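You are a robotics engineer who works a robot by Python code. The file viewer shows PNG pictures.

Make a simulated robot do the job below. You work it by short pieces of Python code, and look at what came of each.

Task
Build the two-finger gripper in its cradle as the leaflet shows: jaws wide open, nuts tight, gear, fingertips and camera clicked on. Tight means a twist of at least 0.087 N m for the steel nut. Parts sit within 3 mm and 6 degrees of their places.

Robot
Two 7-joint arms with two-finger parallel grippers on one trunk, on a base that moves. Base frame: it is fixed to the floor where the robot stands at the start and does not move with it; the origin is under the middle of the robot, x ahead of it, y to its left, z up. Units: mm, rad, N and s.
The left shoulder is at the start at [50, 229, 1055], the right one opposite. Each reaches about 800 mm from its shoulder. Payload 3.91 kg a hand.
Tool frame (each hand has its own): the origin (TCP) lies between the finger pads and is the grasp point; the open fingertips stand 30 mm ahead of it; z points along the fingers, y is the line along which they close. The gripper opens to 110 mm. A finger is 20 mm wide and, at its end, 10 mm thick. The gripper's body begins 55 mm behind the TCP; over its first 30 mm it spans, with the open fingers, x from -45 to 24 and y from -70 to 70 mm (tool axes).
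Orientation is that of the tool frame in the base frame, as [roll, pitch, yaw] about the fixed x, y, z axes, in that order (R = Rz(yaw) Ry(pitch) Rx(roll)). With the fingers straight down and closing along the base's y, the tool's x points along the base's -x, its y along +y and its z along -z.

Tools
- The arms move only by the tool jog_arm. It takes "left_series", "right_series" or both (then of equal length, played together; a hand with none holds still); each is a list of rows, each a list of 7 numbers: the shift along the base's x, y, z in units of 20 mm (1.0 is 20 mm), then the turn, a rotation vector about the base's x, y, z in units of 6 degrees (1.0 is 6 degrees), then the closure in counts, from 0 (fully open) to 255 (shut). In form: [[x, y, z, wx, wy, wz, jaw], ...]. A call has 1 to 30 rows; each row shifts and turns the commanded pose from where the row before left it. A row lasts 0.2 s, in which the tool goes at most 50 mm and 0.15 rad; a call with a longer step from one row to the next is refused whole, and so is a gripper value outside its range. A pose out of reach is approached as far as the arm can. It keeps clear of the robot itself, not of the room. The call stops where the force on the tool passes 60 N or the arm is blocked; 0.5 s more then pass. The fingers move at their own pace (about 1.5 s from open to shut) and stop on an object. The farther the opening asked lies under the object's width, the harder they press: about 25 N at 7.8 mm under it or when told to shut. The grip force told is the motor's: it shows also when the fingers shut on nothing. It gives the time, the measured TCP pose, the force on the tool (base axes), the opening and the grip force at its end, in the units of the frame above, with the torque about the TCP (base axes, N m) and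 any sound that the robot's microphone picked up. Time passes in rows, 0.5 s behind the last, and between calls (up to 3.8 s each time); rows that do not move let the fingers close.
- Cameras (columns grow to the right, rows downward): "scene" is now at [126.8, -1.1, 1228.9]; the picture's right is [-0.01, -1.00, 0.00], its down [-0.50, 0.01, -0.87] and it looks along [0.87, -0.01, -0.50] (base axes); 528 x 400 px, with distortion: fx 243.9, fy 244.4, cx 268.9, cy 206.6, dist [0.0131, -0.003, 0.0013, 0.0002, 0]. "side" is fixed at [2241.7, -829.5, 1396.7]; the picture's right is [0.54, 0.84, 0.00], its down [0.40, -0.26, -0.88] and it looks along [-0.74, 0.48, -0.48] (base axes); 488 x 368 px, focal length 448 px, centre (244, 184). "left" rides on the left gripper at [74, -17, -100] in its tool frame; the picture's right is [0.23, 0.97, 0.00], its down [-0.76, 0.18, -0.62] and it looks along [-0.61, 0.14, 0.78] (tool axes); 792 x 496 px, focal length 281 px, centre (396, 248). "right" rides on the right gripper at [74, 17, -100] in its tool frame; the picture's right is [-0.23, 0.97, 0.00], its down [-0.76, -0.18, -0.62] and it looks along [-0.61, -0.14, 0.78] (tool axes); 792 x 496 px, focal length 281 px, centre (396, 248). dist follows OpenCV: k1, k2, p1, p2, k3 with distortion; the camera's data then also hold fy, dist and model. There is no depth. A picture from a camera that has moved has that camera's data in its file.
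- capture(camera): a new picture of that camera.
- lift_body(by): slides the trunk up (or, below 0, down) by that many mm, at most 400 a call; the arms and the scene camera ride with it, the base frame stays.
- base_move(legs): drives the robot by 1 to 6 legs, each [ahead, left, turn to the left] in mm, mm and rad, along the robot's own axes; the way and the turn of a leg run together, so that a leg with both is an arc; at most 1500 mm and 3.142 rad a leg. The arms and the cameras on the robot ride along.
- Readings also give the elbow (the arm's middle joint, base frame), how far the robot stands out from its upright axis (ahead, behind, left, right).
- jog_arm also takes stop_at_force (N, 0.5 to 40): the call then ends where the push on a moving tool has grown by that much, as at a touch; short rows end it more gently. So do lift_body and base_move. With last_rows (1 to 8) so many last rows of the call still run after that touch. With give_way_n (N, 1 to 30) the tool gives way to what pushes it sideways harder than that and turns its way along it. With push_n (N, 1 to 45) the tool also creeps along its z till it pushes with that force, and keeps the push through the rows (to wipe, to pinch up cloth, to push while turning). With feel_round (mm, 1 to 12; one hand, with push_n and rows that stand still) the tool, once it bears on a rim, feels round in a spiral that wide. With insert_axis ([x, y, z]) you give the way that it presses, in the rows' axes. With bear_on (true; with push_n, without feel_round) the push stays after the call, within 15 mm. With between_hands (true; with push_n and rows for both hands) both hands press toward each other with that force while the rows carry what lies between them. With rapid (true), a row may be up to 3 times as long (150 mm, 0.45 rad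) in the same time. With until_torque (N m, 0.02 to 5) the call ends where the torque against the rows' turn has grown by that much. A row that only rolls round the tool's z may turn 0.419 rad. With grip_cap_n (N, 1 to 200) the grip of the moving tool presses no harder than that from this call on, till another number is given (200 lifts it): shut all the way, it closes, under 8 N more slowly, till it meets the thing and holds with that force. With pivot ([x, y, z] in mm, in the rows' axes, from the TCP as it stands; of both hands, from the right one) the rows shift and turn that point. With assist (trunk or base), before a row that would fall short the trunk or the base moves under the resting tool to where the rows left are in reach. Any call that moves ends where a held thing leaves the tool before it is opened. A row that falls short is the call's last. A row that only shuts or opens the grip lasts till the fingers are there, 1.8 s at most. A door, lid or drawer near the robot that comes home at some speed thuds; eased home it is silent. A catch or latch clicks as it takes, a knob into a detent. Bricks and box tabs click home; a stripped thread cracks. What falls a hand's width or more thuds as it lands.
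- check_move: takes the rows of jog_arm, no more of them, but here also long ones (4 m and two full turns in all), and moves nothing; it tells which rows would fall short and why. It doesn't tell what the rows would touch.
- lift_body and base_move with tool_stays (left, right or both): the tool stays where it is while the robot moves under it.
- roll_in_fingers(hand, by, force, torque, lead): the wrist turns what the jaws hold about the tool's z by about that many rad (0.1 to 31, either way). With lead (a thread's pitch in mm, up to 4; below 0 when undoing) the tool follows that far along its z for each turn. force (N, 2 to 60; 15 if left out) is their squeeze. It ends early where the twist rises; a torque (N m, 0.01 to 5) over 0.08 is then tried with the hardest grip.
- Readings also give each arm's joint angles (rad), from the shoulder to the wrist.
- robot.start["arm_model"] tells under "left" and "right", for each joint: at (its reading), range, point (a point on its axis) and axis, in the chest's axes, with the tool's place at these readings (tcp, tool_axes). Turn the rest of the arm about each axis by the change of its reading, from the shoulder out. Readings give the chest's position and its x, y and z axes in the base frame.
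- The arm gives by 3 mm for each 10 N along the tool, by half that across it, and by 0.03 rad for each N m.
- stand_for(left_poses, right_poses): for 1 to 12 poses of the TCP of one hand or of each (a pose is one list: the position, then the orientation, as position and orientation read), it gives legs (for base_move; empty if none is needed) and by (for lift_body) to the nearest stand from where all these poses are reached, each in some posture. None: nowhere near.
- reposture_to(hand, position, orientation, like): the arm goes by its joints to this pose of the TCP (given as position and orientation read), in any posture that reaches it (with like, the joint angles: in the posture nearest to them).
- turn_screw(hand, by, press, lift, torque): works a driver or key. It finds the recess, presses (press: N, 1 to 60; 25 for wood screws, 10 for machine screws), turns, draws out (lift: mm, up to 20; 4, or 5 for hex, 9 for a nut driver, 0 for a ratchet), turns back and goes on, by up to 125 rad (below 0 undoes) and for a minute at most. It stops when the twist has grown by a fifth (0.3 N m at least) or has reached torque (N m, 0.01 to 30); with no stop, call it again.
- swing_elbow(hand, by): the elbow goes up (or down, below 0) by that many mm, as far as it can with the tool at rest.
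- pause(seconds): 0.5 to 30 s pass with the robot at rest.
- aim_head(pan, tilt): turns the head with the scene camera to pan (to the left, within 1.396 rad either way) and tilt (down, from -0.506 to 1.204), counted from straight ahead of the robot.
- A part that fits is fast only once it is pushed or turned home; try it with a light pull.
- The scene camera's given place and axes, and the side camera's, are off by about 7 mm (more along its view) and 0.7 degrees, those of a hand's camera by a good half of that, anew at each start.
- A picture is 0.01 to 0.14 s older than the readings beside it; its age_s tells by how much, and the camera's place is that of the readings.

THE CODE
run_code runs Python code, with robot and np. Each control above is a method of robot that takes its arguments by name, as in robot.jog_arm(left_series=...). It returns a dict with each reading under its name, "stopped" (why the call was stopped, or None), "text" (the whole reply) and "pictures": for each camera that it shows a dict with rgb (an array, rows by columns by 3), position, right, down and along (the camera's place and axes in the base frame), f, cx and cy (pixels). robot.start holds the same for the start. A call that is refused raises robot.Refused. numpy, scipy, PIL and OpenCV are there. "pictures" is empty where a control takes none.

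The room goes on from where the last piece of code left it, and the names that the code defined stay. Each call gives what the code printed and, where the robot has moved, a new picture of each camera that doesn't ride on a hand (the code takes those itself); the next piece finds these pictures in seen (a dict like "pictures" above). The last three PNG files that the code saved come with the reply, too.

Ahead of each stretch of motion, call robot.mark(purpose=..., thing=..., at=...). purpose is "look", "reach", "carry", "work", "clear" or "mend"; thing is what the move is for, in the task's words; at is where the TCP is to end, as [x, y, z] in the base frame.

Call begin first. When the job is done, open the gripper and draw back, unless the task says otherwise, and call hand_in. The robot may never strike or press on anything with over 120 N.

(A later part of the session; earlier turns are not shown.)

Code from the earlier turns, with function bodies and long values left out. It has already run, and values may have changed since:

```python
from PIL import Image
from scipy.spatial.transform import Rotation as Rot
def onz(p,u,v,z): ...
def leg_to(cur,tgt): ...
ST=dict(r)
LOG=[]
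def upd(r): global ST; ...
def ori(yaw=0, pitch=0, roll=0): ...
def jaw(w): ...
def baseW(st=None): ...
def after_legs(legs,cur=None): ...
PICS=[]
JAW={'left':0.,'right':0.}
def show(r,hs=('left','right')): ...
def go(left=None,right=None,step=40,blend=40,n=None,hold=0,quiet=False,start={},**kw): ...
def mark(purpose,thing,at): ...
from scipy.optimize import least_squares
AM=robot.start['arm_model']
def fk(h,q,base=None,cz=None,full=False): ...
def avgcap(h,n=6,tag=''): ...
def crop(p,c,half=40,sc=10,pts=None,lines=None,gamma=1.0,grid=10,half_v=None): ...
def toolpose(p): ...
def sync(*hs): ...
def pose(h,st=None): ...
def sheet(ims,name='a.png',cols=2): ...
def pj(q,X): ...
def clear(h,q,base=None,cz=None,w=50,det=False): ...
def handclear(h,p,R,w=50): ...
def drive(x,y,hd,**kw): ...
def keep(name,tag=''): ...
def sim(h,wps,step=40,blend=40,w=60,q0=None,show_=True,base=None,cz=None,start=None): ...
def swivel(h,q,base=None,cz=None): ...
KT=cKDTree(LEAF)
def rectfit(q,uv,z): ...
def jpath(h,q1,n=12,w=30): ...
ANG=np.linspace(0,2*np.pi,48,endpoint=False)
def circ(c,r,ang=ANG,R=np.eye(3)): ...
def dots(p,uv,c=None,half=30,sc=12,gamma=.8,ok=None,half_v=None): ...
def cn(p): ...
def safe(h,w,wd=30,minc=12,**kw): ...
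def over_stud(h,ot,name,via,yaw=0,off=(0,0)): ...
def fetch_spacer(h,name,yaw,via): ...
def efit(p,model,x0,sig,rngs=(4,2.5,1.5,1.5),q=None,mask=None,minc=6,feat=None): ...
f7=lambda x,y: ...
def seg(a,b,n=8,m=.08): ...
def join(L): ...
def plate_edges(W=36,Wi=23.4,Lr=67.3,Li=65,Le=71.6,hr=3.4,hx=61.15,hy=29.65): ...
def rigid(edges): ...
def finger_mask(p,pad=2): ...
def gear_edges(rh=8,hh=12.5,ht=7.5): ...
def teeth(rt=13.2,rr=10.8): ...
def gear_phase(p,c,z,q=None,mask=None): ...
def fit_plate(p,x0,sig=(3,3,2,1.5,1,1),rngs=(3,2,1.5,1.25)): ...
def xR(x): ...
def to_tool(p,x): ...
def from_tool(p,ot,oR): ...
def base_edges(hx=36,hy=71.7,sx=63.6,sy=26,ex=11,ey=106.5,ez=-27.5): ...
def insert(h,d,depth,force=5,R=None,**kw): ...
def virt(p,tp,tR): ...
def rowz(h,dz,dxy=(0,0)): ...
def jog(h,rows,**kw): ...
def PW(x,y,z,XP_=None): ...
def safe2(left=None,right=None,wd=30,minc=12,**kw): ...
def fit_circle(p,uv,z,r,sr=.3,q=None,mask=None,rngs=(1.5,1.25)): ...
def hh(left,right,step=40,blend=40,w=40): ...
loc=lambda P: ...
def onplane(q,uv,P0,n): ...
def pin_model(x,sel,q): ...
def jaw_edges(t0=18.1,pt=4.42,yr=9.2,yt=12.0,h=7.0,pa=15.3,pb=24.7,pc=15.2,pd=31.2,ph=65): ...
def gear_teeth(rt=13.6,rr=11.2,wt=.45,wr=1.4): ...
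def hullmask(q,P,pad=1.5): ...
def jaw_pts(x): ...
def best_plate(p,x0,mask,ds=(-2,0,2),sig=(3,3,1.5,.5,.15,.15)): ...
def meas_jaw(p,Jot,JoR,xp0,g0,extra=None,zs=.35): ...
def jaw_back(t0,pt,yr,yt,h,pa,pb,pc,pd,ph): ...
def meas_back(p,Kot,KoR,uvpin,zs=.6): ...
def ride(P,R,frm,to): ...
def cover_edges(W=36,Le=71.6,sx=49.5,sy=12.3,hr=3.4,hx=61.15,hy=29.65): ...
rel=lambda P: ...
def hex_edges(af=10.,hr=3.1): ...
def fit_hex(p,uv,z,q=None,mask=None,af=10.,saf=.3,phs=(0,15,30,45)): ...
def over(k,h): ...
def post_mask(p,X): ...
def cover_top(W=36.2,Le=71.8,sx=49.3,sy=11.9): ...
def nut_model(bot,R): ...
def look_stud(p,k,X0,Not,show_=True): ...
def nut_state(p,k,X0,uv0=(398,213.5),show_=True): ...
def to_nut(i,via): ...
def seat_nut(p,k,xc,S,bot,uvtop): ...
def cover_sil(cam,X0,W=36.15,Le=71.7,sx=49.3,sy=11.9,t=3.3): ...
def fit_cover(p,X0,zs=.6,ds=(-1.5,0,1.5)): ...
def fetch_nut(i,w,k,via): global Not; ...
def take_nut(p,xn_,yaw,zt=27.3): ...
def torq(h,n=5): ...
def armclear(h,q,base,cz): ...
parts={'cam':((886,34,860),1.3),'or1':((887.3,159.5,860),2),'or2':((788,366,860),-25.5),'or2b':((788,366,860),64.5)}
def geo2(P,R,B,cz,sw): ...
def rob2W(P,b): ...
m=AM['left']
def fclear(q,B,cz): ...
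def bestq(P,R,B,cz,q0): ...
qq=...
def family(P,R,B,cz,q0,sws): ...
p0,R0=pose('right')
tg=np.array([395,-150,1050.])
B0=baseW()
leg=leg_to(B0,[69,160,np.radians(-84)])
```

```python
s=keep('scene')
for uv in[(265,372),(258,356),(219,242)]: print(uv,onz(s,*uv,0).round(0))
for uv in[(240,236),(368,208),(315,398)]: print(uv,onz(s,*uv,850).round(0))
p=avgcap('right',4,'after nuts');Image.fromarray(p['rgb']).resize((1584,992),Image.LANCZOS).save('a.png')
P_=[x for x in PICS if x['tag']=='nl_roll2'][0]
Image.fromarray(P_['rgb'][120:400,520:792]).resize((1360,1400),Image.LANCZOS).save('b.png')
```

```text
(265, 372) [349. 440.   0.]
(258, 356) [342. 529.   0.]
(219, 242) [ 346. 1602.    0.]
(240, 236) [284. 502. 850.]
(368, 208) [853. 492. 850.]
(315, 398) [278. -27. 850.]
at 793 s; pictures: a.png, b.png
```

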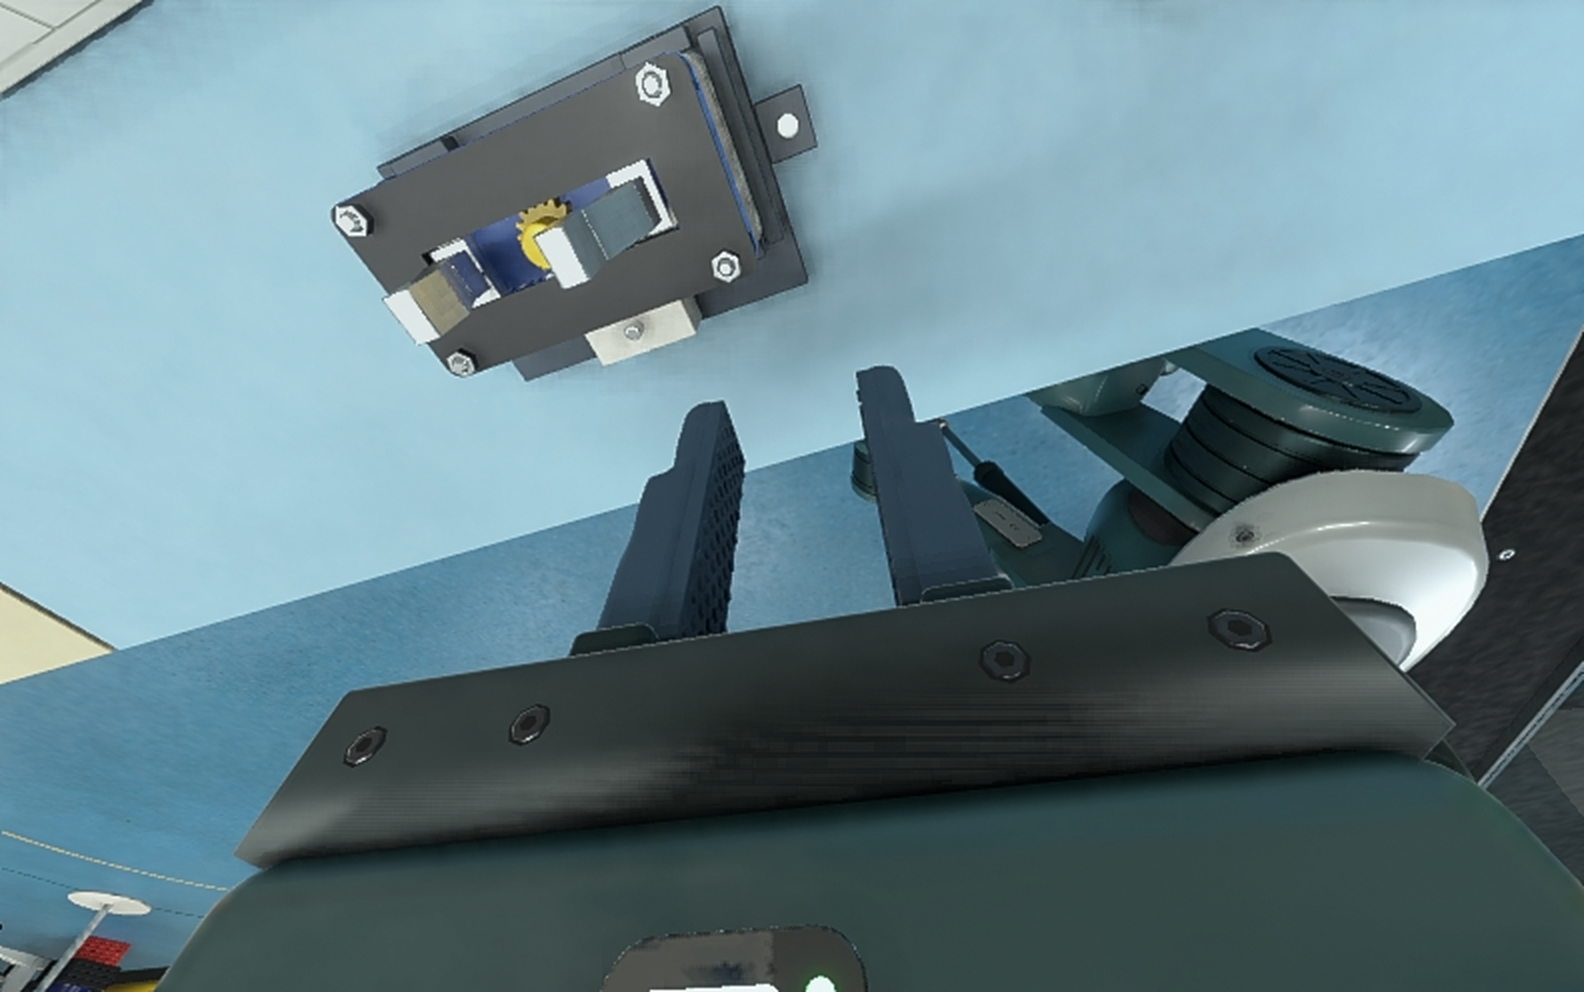

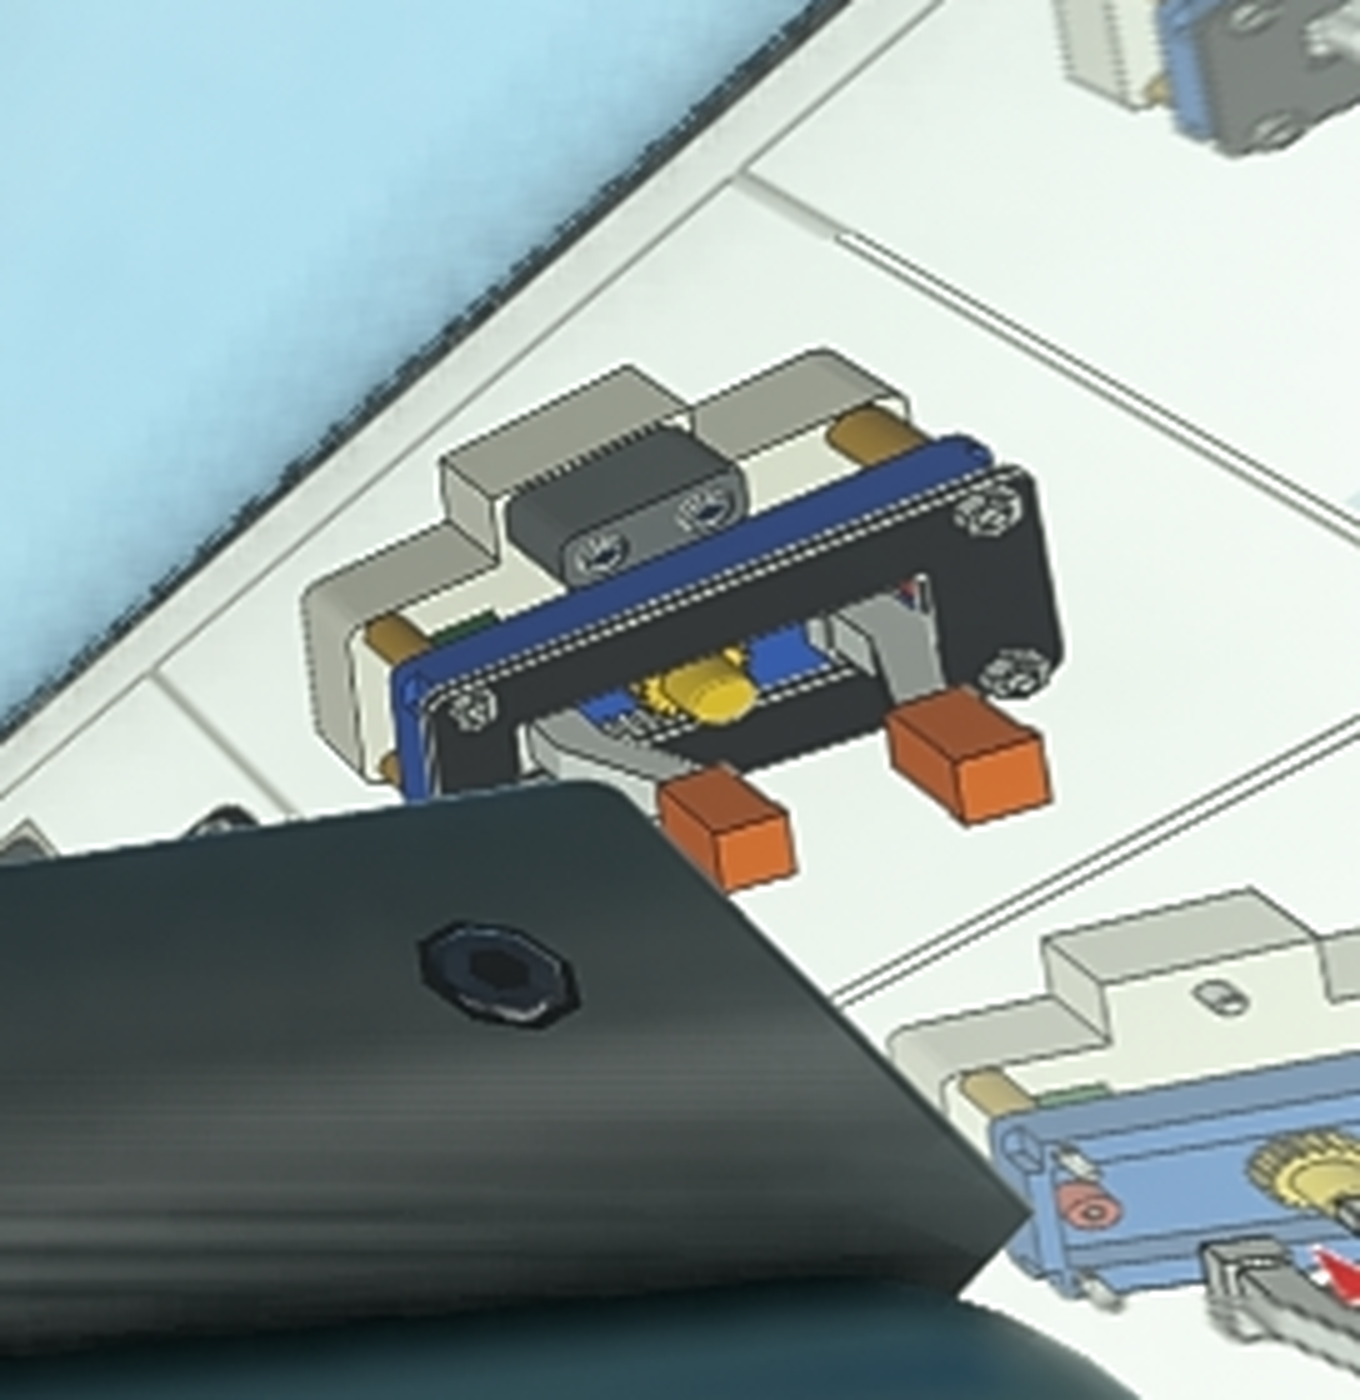

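```python
print([onz(cn(p),*uv,850).round(0) for uv in[(60,325),(400,227),(780,120)]])
mark('reach','camera',[881,34,1190])
r=drive(72,160,-84)
if not r['stopped']:
    r=upd(robot.lift_body(by=float(1282-ST['chest position'][2])));show(r)
sync('left');sync('right')
```

```text
[array([269., 510., 850.]), array([ 278., -113.,  850.]), array([ 281., -507.,  850.])]
left pos [ 281.6 -152.  1051.2] ypr [ 5.08 -0.34  0.03] F [-0.3 -0.6  0.7] T [-0.    0.02  0.06] w 49.7 gf 0.0 elb [ 562.  -62. 1190.] q [1.44, 0.935, -1.304, 2.346, -1.511, 1.735, -0.152]
right pos [-144.3 -142.6 1049.4] ypr [20.09 -0.   -0.09] F [-0.2 -1.2  0.3] T [ 0.03  0.02 -0.01] w 30.6 gf 0.0 elb [-418.  -51. 1150.] q [1.004, 1.189, -0.819, 2.513, -1.518, 1.861, 2.55]
t 799.6 stopped None base [ 77.17 152.5   -1.49] chest z 1209.8 {'cut short': 'leg 1'}
[373.0, 295.0, 531.0, 577.0]
left pos [ 280.6 -151.1 1124. ] ypr [ 5.08 -0.34  0.03] F [0.  0.9 0.7] T [ 0.02  0.01 -0.03] w 49.7 gf 0.1 elb [ 564.  -61. 1262.] q [1.445, 0.935, -1.306, 2.346, -1.508, 1.735, -0.15]
right pos [-143.8 -141.7 1121.5] ypr [20.09 -0.11 -0.09] F [-0.4 -0.9 -0.1] T [-0.01  0.   -0.01] w 30.6 gf 0.0 elb [-416.  -53. 1224.] q [1.014, 1.19, -0.826, 2.512, -1.513, 1.859, 2.55]
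t 801.0 stopped None base [ 77.25 152.56  -1.49] chest z 1280.6 {}
at 801 s; pictures: scene, side
```

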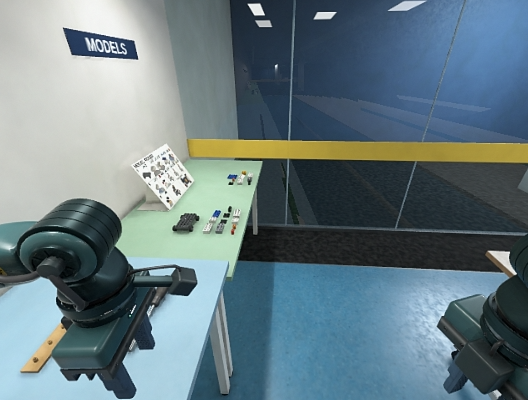

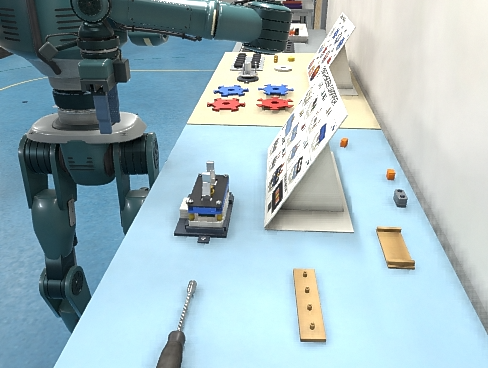

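```python
print([l for l in LOG[-2]['text'].split('\n') if 'cut' in l or 'sound' in l or 'bump' in l])
B=baseW();CZ=ST['chest position'][2];print(B,np.degrees(B[2]),rob2W([50,229,0],B))
R=ori(1.3,10);P=np.array((886,34,863.))-30*R[:,2]
for o in family(P,R,B,CZ,[0.5,1.4,-1.2,.75,-1.2,.9,-2.5],(60,50,40,30,20,10)): print('   ',o)
for z in(960,1060,1130,1190):
    Ph=np.array([P[0]-4,P[1],z]);print(z,handclear('left',Ph,R,60))
    for o in family(Ph,R,B,CZ,[0.3,1.6,-1.2,1.,-1.2,1.2,-2.2],(70,55,40,25,10)): print('   ',o)
```

```text
['cut short: leg 1']
[ 77.25 152.56  -1.49] -85.42800725400575 [309.5  120.97   0.  ]
    (60, [-0.51, 1.4, -0.09, 0.76, -1.33, 0.91, -2.5], 39.4, np.float64(0.0))
    (50, [-0.41, 1.46, -0.35, 0.76, -1.15, 0.84, -2.53], 46.2, np.float64(0.0))
    (40, [0.06, 1.51, -0.99, 0.76, -0.96, 0.79, -2.58], 51.5, np.float64(0.0))
    (30, [1.17, 1.51, -2.25, 0.76, -0.75, 0.74, -2.64], 55.2, np.float64(0.0))
    (20, [1.58, 1.45, -2.82, 0.76, -0.53, 0.7, -2.72], 57.6, np.float64(0.0))
    (10, [1.66, 1.39, -3.07, 0.76, -0.3, 0.67, -2.81], 58.5, np.float64(0.0))
960 (np.float64(43.0), np.float64(25.0), np.float64(73.0))
    (70, [1.85, 1.79, -2.26, 0.98, -1.5, 1.06, -2.4], 81.5, np.float64(0.0))
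    (55, [1.27, 1.72, -1.93, 0.98, -1.26, 0.94, -2.43], 92.6, np.float64(0.0))
    (40, [0.43, 1.72, -1.33, 0.98, -0.98, 0.83, -2.5], 99.7, np.float64(0.0))
    (25, [-0.21, 1.77, -0.92, 0.98, -0.67, 0.74, -2.62], 103.6, np.float64(0.0))
    (10, [-0.6, 1.85, -0.78, 0.98, -0.31, 0.68, -2.79], 105.0, np.float64(0.0))
1060 (np.float64(45.0), np.float64(25.0), np.float64(173.0))
    (70, [1.13, 1.86, -1.48, 1.09, -1.43, 1.21, -2.39], 159.5, np.float64(0.0))
    (55, [0.68, 1.88, -1.28, 1.09, -1.19, 1.07, -2.43], 169.1, np.float64(0.0))
    (40, [0.31, 1.93, -1.15, 1.09, -0.92, 0.95, -2.51], 173.8, np.float64(0.0))
    (25, [-0.01, 1.99, -1.08, 1.09, -0.62, 0.86, -2.63], 175.8, np.float64(0.0))
    (10, [-0.28, 2.06, -1.06, 1.09, -0.28, 0.8, -2.8], 176.4, np.float64(0.0))
1130 (np.float64(97.0), np.float64(25.0), np.float64(243.0))
    (70, [0.85, 1.93, -1.15, 1.09, -1.35, 1.32, -2.41], 215.4, np.float64(0.0))
    (55, [0.53, 1.99, -1.08, 1.09, -1.12, 1.19, -2.46], 226.1, np.float64(0.0))
    (40, [0.26, 2.05, -1.06, 1.09, -0.86, 1.07, -2.54], 230.9, np.float64(0.0))
    (25, [0.02, 2.12, -1.08, 1.09, -0.57, 0.98, -2.67], 232.7, np.float64(0.0))
    (10, [-0.2, 2.18, -1.12, 1.09, -0.26, 0.93, -2.82], 233.1, np.float64(0.0))
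1190 (np.float64(151.0), np.float64(25.0), np.float64(303.0))
    (70, [0.66, 1.98, -0.92, 1.04, -1.29, 1.42, -2.45], 260.8, np.float64(0.0))
    (55, [0.42, 2.06, -0.94, 1.04, -1.05, 1.3, -2.51], 274.7, np.float64(0.0))
    (40, [0.21, 2.13, -0.99, 1.04, -0.8, 1.19, -2.59], 281.4, np.float64(0.0))
    (25, [0.02, 2.2, -1.06, 1.04, -0.53, 1.11, -2.7], 284.2, np.float64(0.0))
    (10, [-0.17, 2.26, -1.14, 1.04, -0.24, 1.06, -2.84], 285.0, np.float64(0.0))
at 801 s; pictures: none, as the robot has not moved
```

```python
Rg=ori(1.3,10);Ph=np.array([868,34,1175.])
qh=np.array(family(Ph,Rg,B,CZ,[0.2,2.1,-1.,1.,-.8,1.2,-2.6],(35,))[0][1]);print(qh)
T,C=jpath('left',qh,16,62)
for t_,c_ in zip(T,C): print(t_.round(0),round(c_))
q=sim('left',[(Ph,Rg,62)],step=45)
print(swivel('left',q))
rp=[ (L['time'],L['text'].split('\n')[0]) for L in LOG if 'repost' in L['text']];print(rp[:3])
```

```text
[ 0.18  2.16 -1.04  1.11 -0.73  1.11 -2.59]
[ 280. -149. 1122.] 158
[ 298. -153. 1106.] 141
[ 319. -156. 1089.] 126
[ 343. -157. 1071.] 116
[ 371. -155. 1054.] 109
[ 403. -151. 1038.] 107
[ 438. -144. 1023.] 108
[ 476. -134. 1010.] 114
[ 518. -120. 1001.] 76
[ 562. -102.  997.] 33
[608. -82. 998.] 2
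[ 656.  -60. 1007.] -25
[ 703.  -37. 1023.] -7
[ 749.  -15. 1047.] 8
[ 793.    6. 1081.] 48
[ 833.   22. 1123.] 54
[ 868.   33. 1174.] 33
0 [ 290. -148. 1123.] [ 1.44  0.97 -1.3   2.35 -1.51  1.73 -0.19] 0.0 [357.0, 154.0, 314.0] [ 569.  -48. 1262.]
1 [ 311. -142. 1124.] [ 1.44  1.06 -1.29  2.38 -1.49  1.74 -0.25] 0.0 [340.0, 146.0, 300.0] [ 583.  -25. 1264.]
2 [ 343. -132. 1127.] [ 1.44  1.19 -1.27  2.4  -1.48  1.74 -0.36] 0.0 [313.0, 137.0, 283.0] [ 600.   11. 1269.]
3 [ 385. -119. 1131.] [ 1.44  1.37 -1.26  2.42 -1.46  1.74 -0.52] 0.0 [277.0, 134.0, 268.0] [ 615.   63. 1276.]
4 [ 427. -105. 1135.] [ 1.44  1.53 -1.25  2.41 -1.46  1.73 -0.7 ] 0.0 [241.0, 136.0, 263.0] [ 620.  114. 1283.]
5 [ 469.  -92. 1139.] [ 1.45  1.68 -1.25  2.38 -1.46  1.73 -0.88] 0.0 [205.0, 142.0, 265.0] [ 618.  160. 1289.]
6 [ 511.  -79. 1143.] [ 1.45  1.8  -1.26  2.32 -1.48  1.72 -1.06] 0.0 [169.0, 149.0, 273.0] [ 610.  197. 1293.]
7 [ 553.  -65. 1146.] [ 1.46  1.9  -1.27  2.25 -1.5   1.72 -1.24] 0.0 [134.0, 155.0, 281.0] [ 602.  225. 1296.]
8 [ 595.  -52. 1150.] [ 1.46  1.97 -1.28  2.15 -1.52  1.71 -1.41] 0.0 [100.0, 161.0, 289.0] [ 594.  245. 1298.]
9 [ 637.  -39. 1154.] [ 1.46  2.01 -1.29  2.04 -1.55  1.71 -1.57] 0.0 [65.0, 165.0, 259.0] [ 588.  257. 1299.]
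10 [ 679.  -26. 1158.] [ 1.45  2.03 -1.29  1.92 -1.58  1.7  -1.72] 0.0 [30.0, 168.0, 218.0] [ 586.  262. 1300.]
11 [ 721.  -12. 1162.] [ 1.45  2.03 -1.29  1.78 -1.6   1.69 -1.86] 0.0 [7.0, 169.0, 177.0] [ 585.  262. 1301.]
12 [ 763.    1. 1165.] [ 1.44  2.01 -1.28  1.62 -1.63  1.68 -2.01] 0.0 [39.0, 168.0, 136.0] [ 588.  257. 1302.]
13 [ 805.   14. 1169.] [ 1.42  1.97 -1.26  1.44 -1.67  1.67 -2.16] 0.0 [81.0, 165.0, 95.0] [ 593.  246. 1302.]
14 [ 836.   24. 1172.] [ 1.41  1.93 -1.24  1.29 -1.7   1.66 -2.27] 0.0 [113.0, 161.0, 64.0] [ 598.  234. 1302.]
15 [ 857.   31. 1174.] [ 1.4   1.89 -1.21  1.18 -1.72  1.65 -2.35] 0.0 [130.0, 159.0, 44.0] [ 602.  223. 1301.]
16 [ 868.   34. 1175.] [ 1.4   1.87 -1.2   1.11 -1.74  1.65 -2.4 ] 0.0 [134.0, 158.0, 34.0] [ 604.  216. 1301.]
98.63666341719
[]
at 801 s; pictures: none, as the robot has not moved
```

```python
w=[(np.array([560,-62,1195.]),ori(3,5),58),(np.array([770,5,1200.]),Rg,62),(np.array([866,34,1170.]),Rg,62)]
print(fk('left',qh,None,None,True)[2][3])
if safe('left',w,wd=62,step=45,blend=80):
    mark('reach','camera',w[-1][0])
    r=go(left=w,step=45,blend=80)
    qh=np.array(family(pose('left')[0],Rg,B,CZ,qh,(35,))[0][1]);ez=fk('left',qh,None,None,True)[2][3][2]-fk('left',ST['left_joint angles'],None,None,True)[2][3][2];print('swing',ez)
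    r=upd(robot.swing_elbow(hand='left',by=float(ez)));show(r,['left']);sync('left')
    print(swivel('left',ST['left_joint angles']))
    p=avgcap('left',4,'cam high');Image.fromarray(p['rgb']).resize((1584,992),Image.LANCZOS).save('a.png')
```

```text
[ 574.48  160.51 1437.82]
17 rows: every row is in reach
min clearance 36 at 16 q [ 1.46  1.87 -1.25  1.13 -1.76  1.66 -2.39]
left pos [ 868.2   34.  1170.1] ypr [1.52 9.8  0.03] F [-0.4 -0.3  0.2] T [ 0.01 -0.02  0.02] w 61.9 gf 0.0 elb [ 603.  218. 1317.] q [1.248, 1.915, -1.168, 1.14, -1.635, 1.58, -2.377]
t 804.9 stopped None base [ 77.33 152.62  -1.49] chest z 1281.5 {"left joints allow a turn about the tool's z of": [0.524, -5.411]}
swing 122.06490751657634
left pos [ 866.6   33.1 1172.2] ypr [1.52 9.91 0.15] F [ 0.1  0.6 -0.6] T [0.01 0.04 0.  ] w 61.9 gf 0.0 elb [ 578.  168. 1433.] q [0.271, 2.15, -1.056, 1.145, -0.827, 1.119, -2.538]
t 806.8 stopped None base [ 77.25 152.56  -1.49] chest z 1281.4 {}
39.52156819733607
at 807 s; pictures: scene, side, a.png
```

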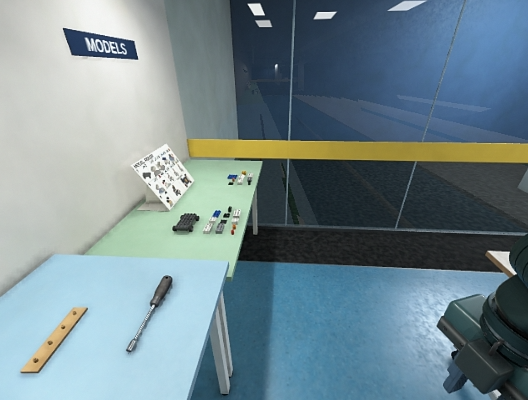

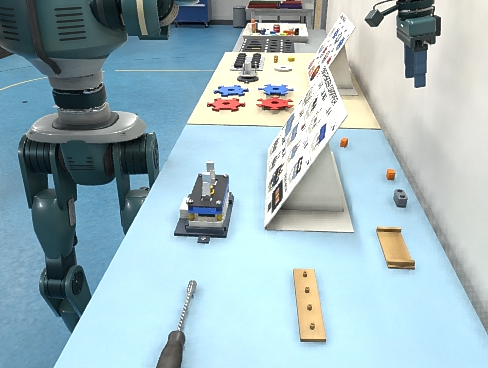

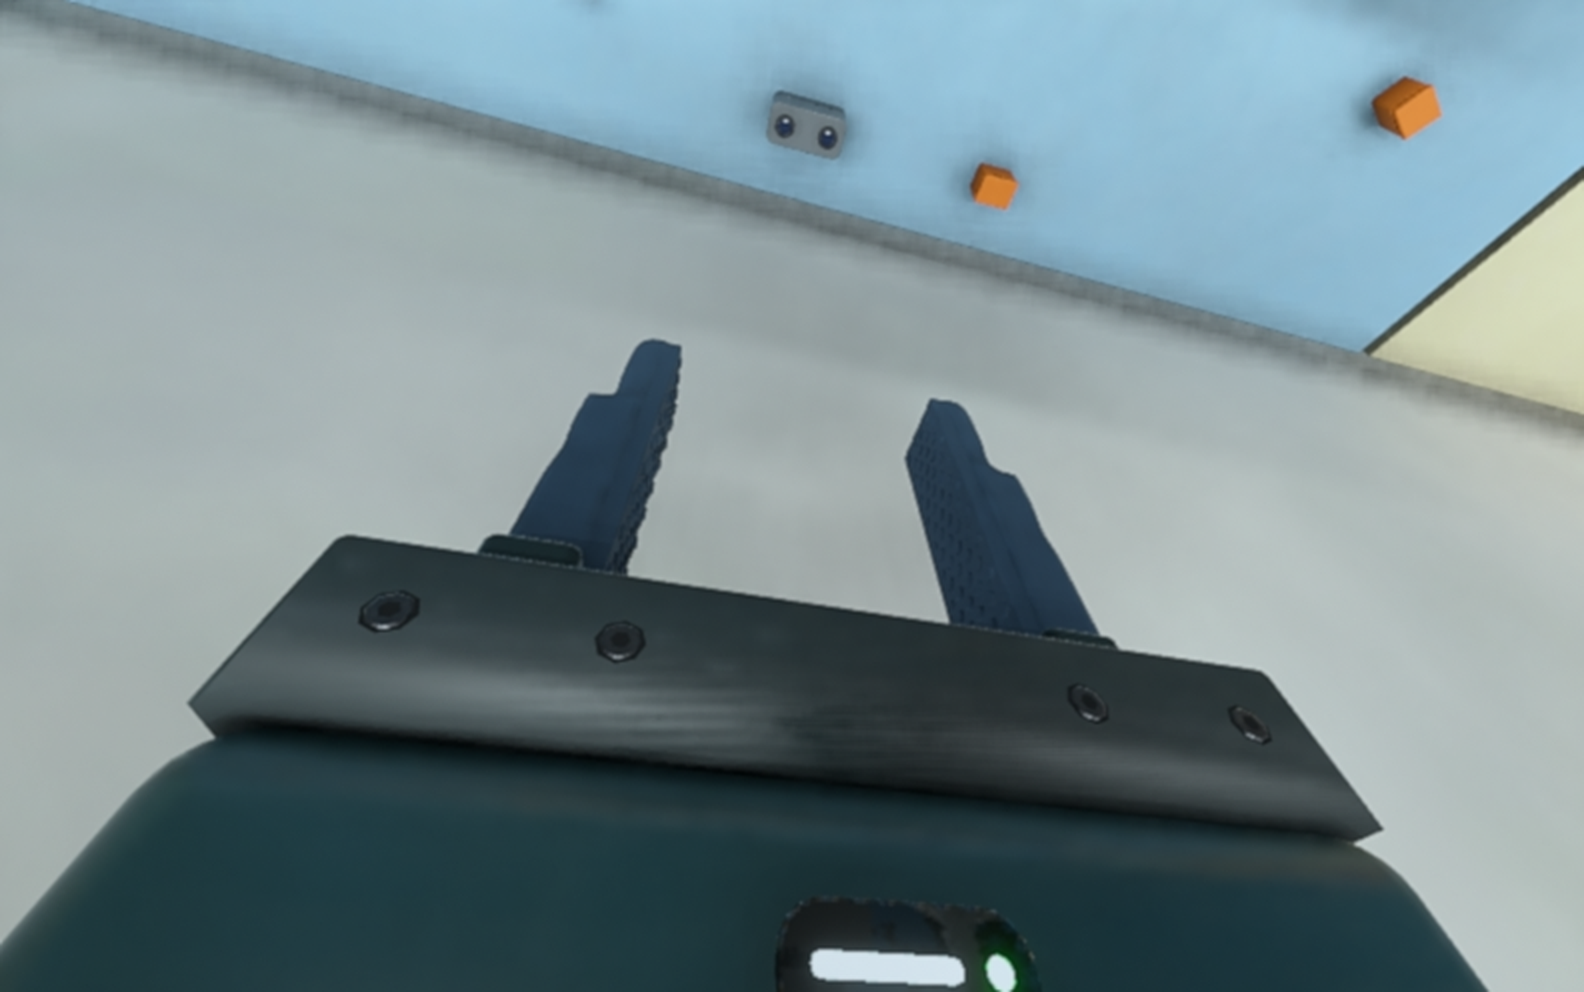

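```python
q_=cn(p);print('table back edge',[onz(q_,*uv,850).round(0) for uv in[(100,24),(400,99),(680,174)]])
sheet([dots(p,np.zeros((0,2)),c=(403,62),half=28,sc=10),dots(p,np.zeros((0,2)),c=(497,93),half=28,sc=10),dots(p,np.zeros((0,2)),c=(703,54),half=28,sc=10)])
```

```text
table back edge [array([ 943., -322.,  850.]), array([932.,  43., 850.]), array([925., 511., 850.])]
at 807 s; pictures: a.png
```

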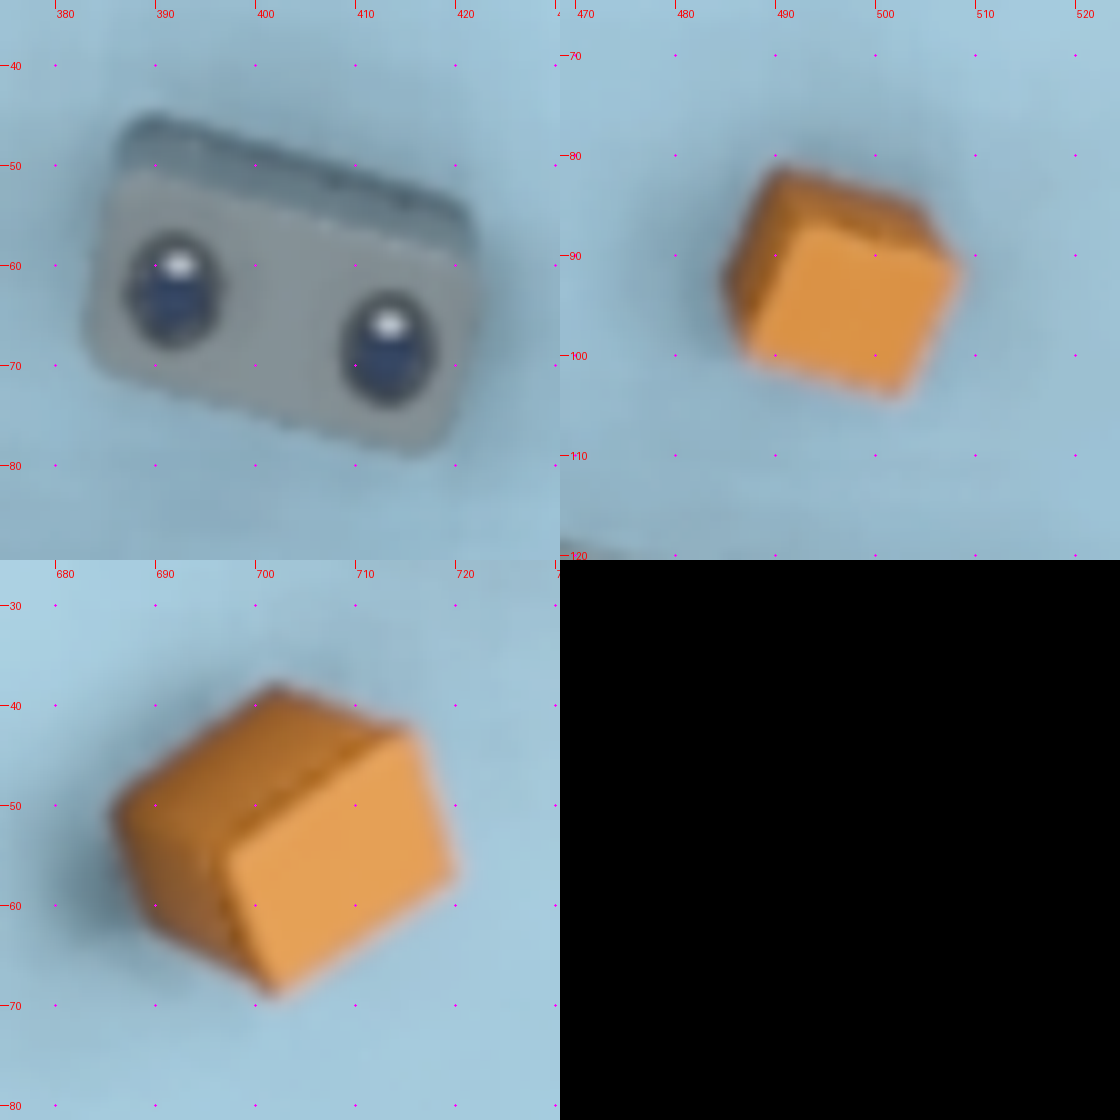

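```python
def box_model(rc=0,lens=False,onz_=None):
    # x: bottom centre(3), yaw,pitch,roll, L,W,H,(lens sep, lens r)
    def model(x,sel,q):
        L,W,H=x[6:9];R=Rot.from_euler('ZYX',[x[3],x[4],x[5]],degrees=True).as_matrix();c=R.T@(q['position']-x[:3])
        if sel is None: sel=[c[0]>L/2+8,c[1]>W/2+8,c[0]<-L/2-8,c[1]<-W/2-8]
        C=[(L/2,-W/2),(L/2,W/2),(-L/2,W/2),(-L/2,-W/2)];E=[]
        for k in range(4):
            a,b=C[k],C[(k+1)%4];ln=np.hypot(a[0]-b[0],a[1]-b[1]);m=max(.12,(rc+1)/ln);n=10 if k%2 else 7
            E.append(seg((*a,H),(*b,H),n,m))
            if sel[k]: E.append(seg((*a,0),(*b,0),n,m))
            if rc==0 and(sel[k]!=sel[k-1]): E.append(seg((*a,0),(*a,H),6,.15))
        if lens:
            for s_ in(-1,1): E.append(circ((s_*x[9]/2,0,H),x[10],ANG[::3]))
        A,B=join(E);return A@R.T+x[:3],B@R.T+x[:3],sel
    return model
X_cam=[886,34,850,91.3,0,0,46,22,26,26,6]
def fit_cam(p,x0,sig=(8,8,.01,5,.01,.01,2,2,3,2,1),**kw):
    return efit(p,box_model(4,True),x0,sig,q=cn(p),**kw)
def fit_tip(p,x0,sig=(8,8,.01,5,.01,.01,1.5,1.5,2),**kw):
    return efit(p,box_model(0),x0,sig,q=cn(p),**kw)
q_=cn(p)
print(rectfit(q_,[(385.3,49.3),(423.5,59.5),(419,80.5),(381.5,69.5)],876))
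print(rectfit(q_,[(493,86.3),(509.2,90.3),(502.8,104.8),(486.8,100.3)],874))
print(rectfit(q_,[(697.2,55),(715.5,42),(720.7,57.3),(702.3,69.7)],874))
c0=rectfit(q_,[(385.3,49.3),(423.5,59.5),(419,80.5),(381.5,69.5)],876)[0]
xa,ia=fit_cam(p,[c0[0],c0[1],850,91.3,0,0,46,22,26,26,6],rngs=(2,1.5,1.25));print(xa.round(2),ia['n'],ia['N'],ia['mad'])
c1=rectfit(q_,[(493,86.3),(509.2,90.3),(502.8,104.8),(486.8,100.3)],874)[0]
x1,i1=fit_tip(p,[c1[0],c1[1],850,92,0,0,22,17,24],rngs=(2,1.5,1.25));print(x1.round(2),i1['n'],i1['N'],i1['mad'])
c2=rectfit(q_,[(697.2,55),(715.5,42),(720.7,57.3),(702.3,69.7)],874)[0]
x2,i2=fit_tip(p,[c2[0],c2[1],850,64,0,0,22,17,24],rngs=(2,1.5,1.25));print(x2.round(2),i2['n'],i2['N'],i2['mad'])
sheet([dots(p,ia['uv'],c=(403,62),half=28,sc=10),dots(p,i1['uv'],c=(497,93),half=28,sc=10),dots(p,i2['uv'],c=(703,54),half=28,sc=10)],cols=3)
```

```text
(array([884.73,  34.09, 876.  ]), np.float64(45.9), np.float64(21.6), np.float64(91.2), np.float64(2.3))
(array([886.77, 159.37, 874.  ]), np.float64(21.9), np.float64(17.2), np.float64(91.8), np.float64(3.3))
(array([788.7 , 364.45, 874.  ]), np.float64(15.8), np.float64(22.4), np.float64(155.0), np.float64(64.9))
[885.81  34.73 850.    91.44   0.    -0.    46.96  22.1   23.35  26.11   6.  ] 76 76 0.12
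[887.81 160.22 850.    91.31  -0.    -0.    21.86  16.13  21.15] 63 63 0.16
[788.85 366.42 850.    65.62  -0.    -0.    21.41  16.02  21.71] 63 63 0.19
at 807 s; pictures: a.png
```

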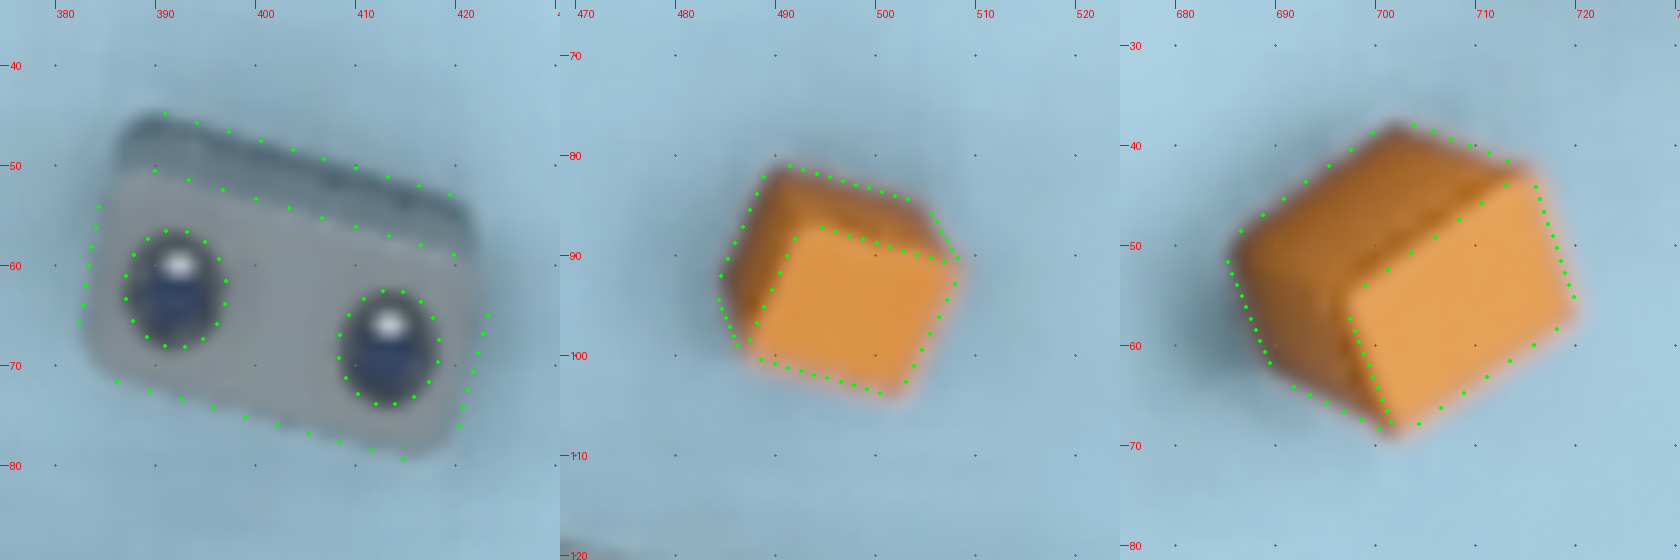

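```python
Rg=ori(1.4,10);Pg=np.array([885.8,34.7,860.])-30*Rg[:,2];print(Pg)
Ph=Pg+[-2,0,48]
w=[(Ph,Rg,62)]
q=sim('left',w,step=40,w=62);print(swivel('left',q),fclear(q,B,CZ))
if safe('left',w,wd=62,step=40):
    mark('reach','camera',Pg)
    r=go(left=w,step=40)
    qn=ST['left_joint angles'];print(swivel('left',qn),fclear(qn,None,None))
    p=avgcap('left',4,'cam hover');s=keep('side')
    xa,ia=fit_cam(p,xa);print(xa.round(2),ia['n'],ia['N'],ia['mad'])
    sheet([dots(p,ia['uv'],half=70,sc=6),crop(s,(370,100),100,4)])
```

```text
[880.59  34.57 889.54]
0 [ 867.   34. 1158.] [ 0.26  2.12 -1.05  1.14 -0.84  1.1  -2.53] 0.0 [117.0, 207.0, 35.0] [ 579.  171. 1427.]
1 [ 868.   34. 1132.] [ 0.26  2.09 -1.08  1.15 -0.84  1.05 -2.52] 0.0 [94.0, 185.0, 33.0] [ 585.  169. 1417.]
2 [ 870.   34. 1093.] [ 0.25  2.02 -1.12  1.14 -0.86  0.97 -2.51] 0.0 [62.0, 153.0, 31.0] [ 594.  165. 1399.]
3 [ 872.   34. 1054.] [ 0.24  1.95 -1.14  1.12 -0.87  0.91 -2.51] 0.0 [38.0, 125.0, 29.0] [ 602.  160. 1377.]
4 [ 874.   35. 1015.] [ 0.23  1.86 -1.16  1.07 -0.88  0.85 -2.51] 0.0 [22.0, 97.0, 27.0] [ 610.  153. 1353.]
5 [876.  35. 976.] [ 0.22  1.77 -1.18  1.01 -0.89  0.81 -2.52] 0.0 [35.0, 68.0, 25.0] [ 616.  147. 1324.]
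6 [878.  35. 951.] [ 0.21  1.7  -1.18  0.95 -0.9   0.79 -2.53] 0.0 [43.0, 48.0, 24.0] [ 619.  143. 1303.]
7 [879.  35. 938.] [ 0.21  1.66 -1.18  0.91 -0.91  0.79 -2.54] 0.0 [41.0, 38.0, 23.0] [ 619.  140. 1292.]
36.138739273852586 (np.float64(85.2), 102)
8 rows: every row is in reach
min clearance 22 at 4 q [ 0.21  1.66 -1.18  0.91 -0.91  0.79 -2.54]
left pos [881.4  32.6 936.4] ypr [1.52 9.91 0.15] F [-0.1  0.2 -0.4] T [-0.   -0.01 -0.02] w 61.9 gf 0.0 elb [ 620.  134. 1290.] q [0.246, 1.658, -1.218, 0.908, -0.897, 0.784, -2.545]
t 808.9 stopped None base [ 77.25 152.56  -1.49] chest z 1281.4 {"left joints allow a turn about the tool's z of": [0.349, -5.585]}
35.83906264942668 (np.float64(85.5), 102)
[885.61  36.72 850.    91.49   0.     0.    45.77  21.84  23.31  26.05   5.74] 68 76 0.17
at 809 s; pictures: scene, side, a.png
```

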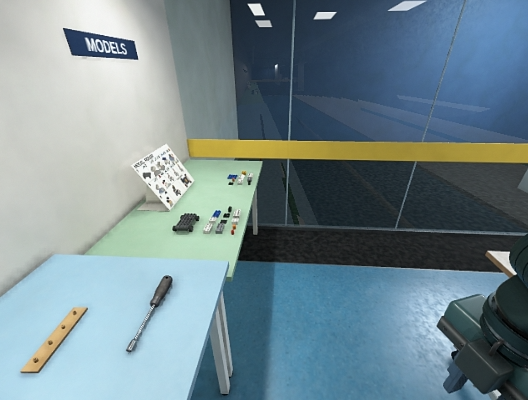

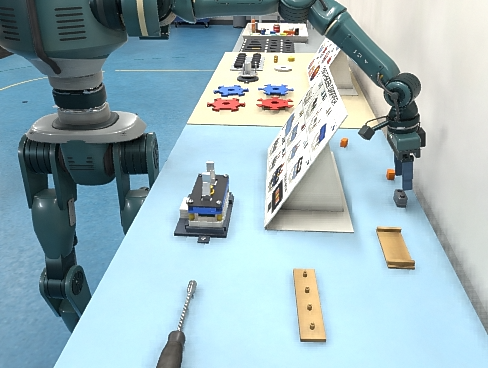

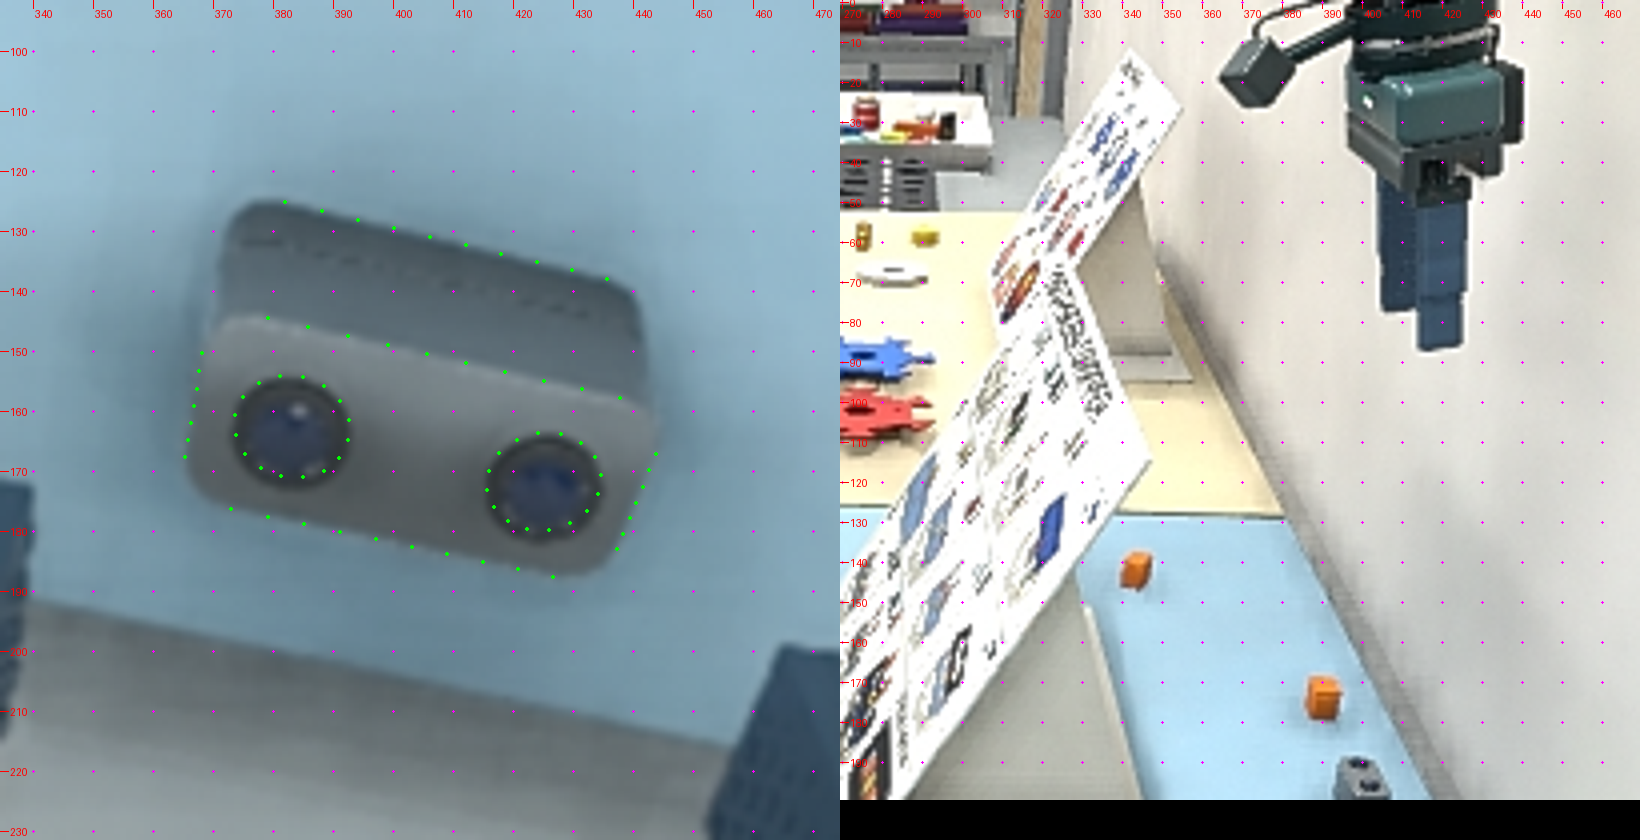

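```python
s=keep('side');qn=ST['left_joint angles'];J=fk('left',qn,None,None,True)[2];ax=(J[5]-J[4])/np.linalg.norm(J[5]-J[4])
A=J[5]-ax*np.linspace(0,300,11)[:,None];d,i=KT.query(A);k=d.argmin();Lp=KT.data[i[k]];print(A[k],Lp,d[k])
n_=(Lp-A[k])/d[k]
pts=np.vstack([A,[A[k]+n_*t for t in(20,30,40,50,60,70)],Lp])
sheet([dots(s,pj(s,pts),c=(365,70),half=70,sc=9,gamma=1)])
tp,tR=toolpose(p);print(tp,pose('left')[0])
```

```text
[ 782.48   70.63 1177.34] [ 719.2    68.37 1119.  ] 86.09610301557754
[879.95  34.63 936.53] [879.95  34.63 936.53]
at 809 s; pictures: a.png
```

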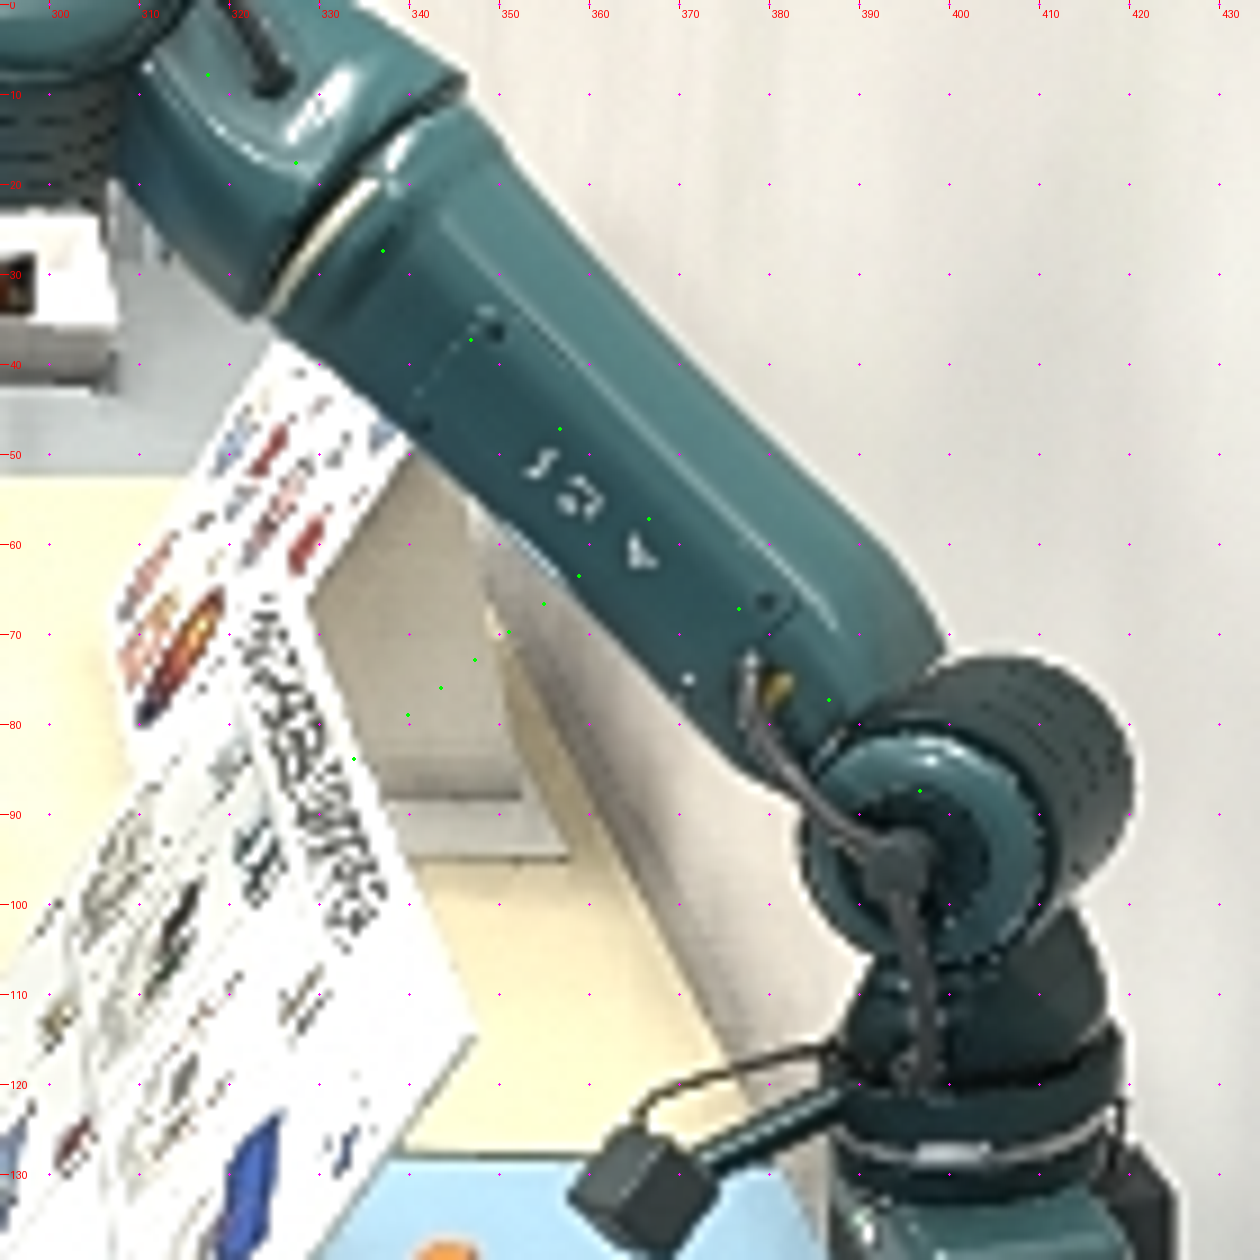

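```python
Rg=ori(xa[3]-90,10);Pg=np.array([xa[0],xa[1],860.5])-30*Rg[:,2]
r=go(left=[(Pg,Rg,58)],step=16)
qn=ST['left_joint angles'];print(swivel('left',qn),fclear(qn,None,None))
p=avgcap('left',4,'cam low')
fm=finger_mask(p,2)
xa2,ia=fit_cam(p,xa,sig=(8,8,3,5,.01,.01,.5,.5,.5,.3,.3),mask=fm);tp,tR=toolpose(p);print(xa2.round(2),ia['n'],ia['N'],ia['mad'],'bottom in tool',(tR.T@(xa2[:3]-tp)).round(2),'tip point',(tp+30*tR[:,2]).round(2))
sheet([dots(p,ia['uv'],half=80,sc=8,ok=ia['ok'])])
```

```text
left pos [880.8  36.5 891.8] ypr [ 1.18  9.91 -0.44] F [0.4 0.1 0. ] T [ 0.02  0.01 -0.01] w 57.7 gf 0.0 elb [ 620.  126. 1253.] q [0.23, 1.529, -1.23, 0.773, -0.855, 0.75, -2.621]
t 810.2 stopped None base [ 77.25 152.56  -1.49] chest z 1281.4 {"left joints allow a turn about the tool's z of": [0.349, -5.585]}
35.191695435764586 (np.float64(53.2), 129)
[886.37  35.17 849.82  91.26   0.     0.    45.53  21.13  24.26  26.06   5.86] 75 76 0.24 bottom in tool [ 2.18 -0.54 41.89] tip point [886.48  35.81 861.9 ]
at 810 s; pictures: scene, side, a.png
```

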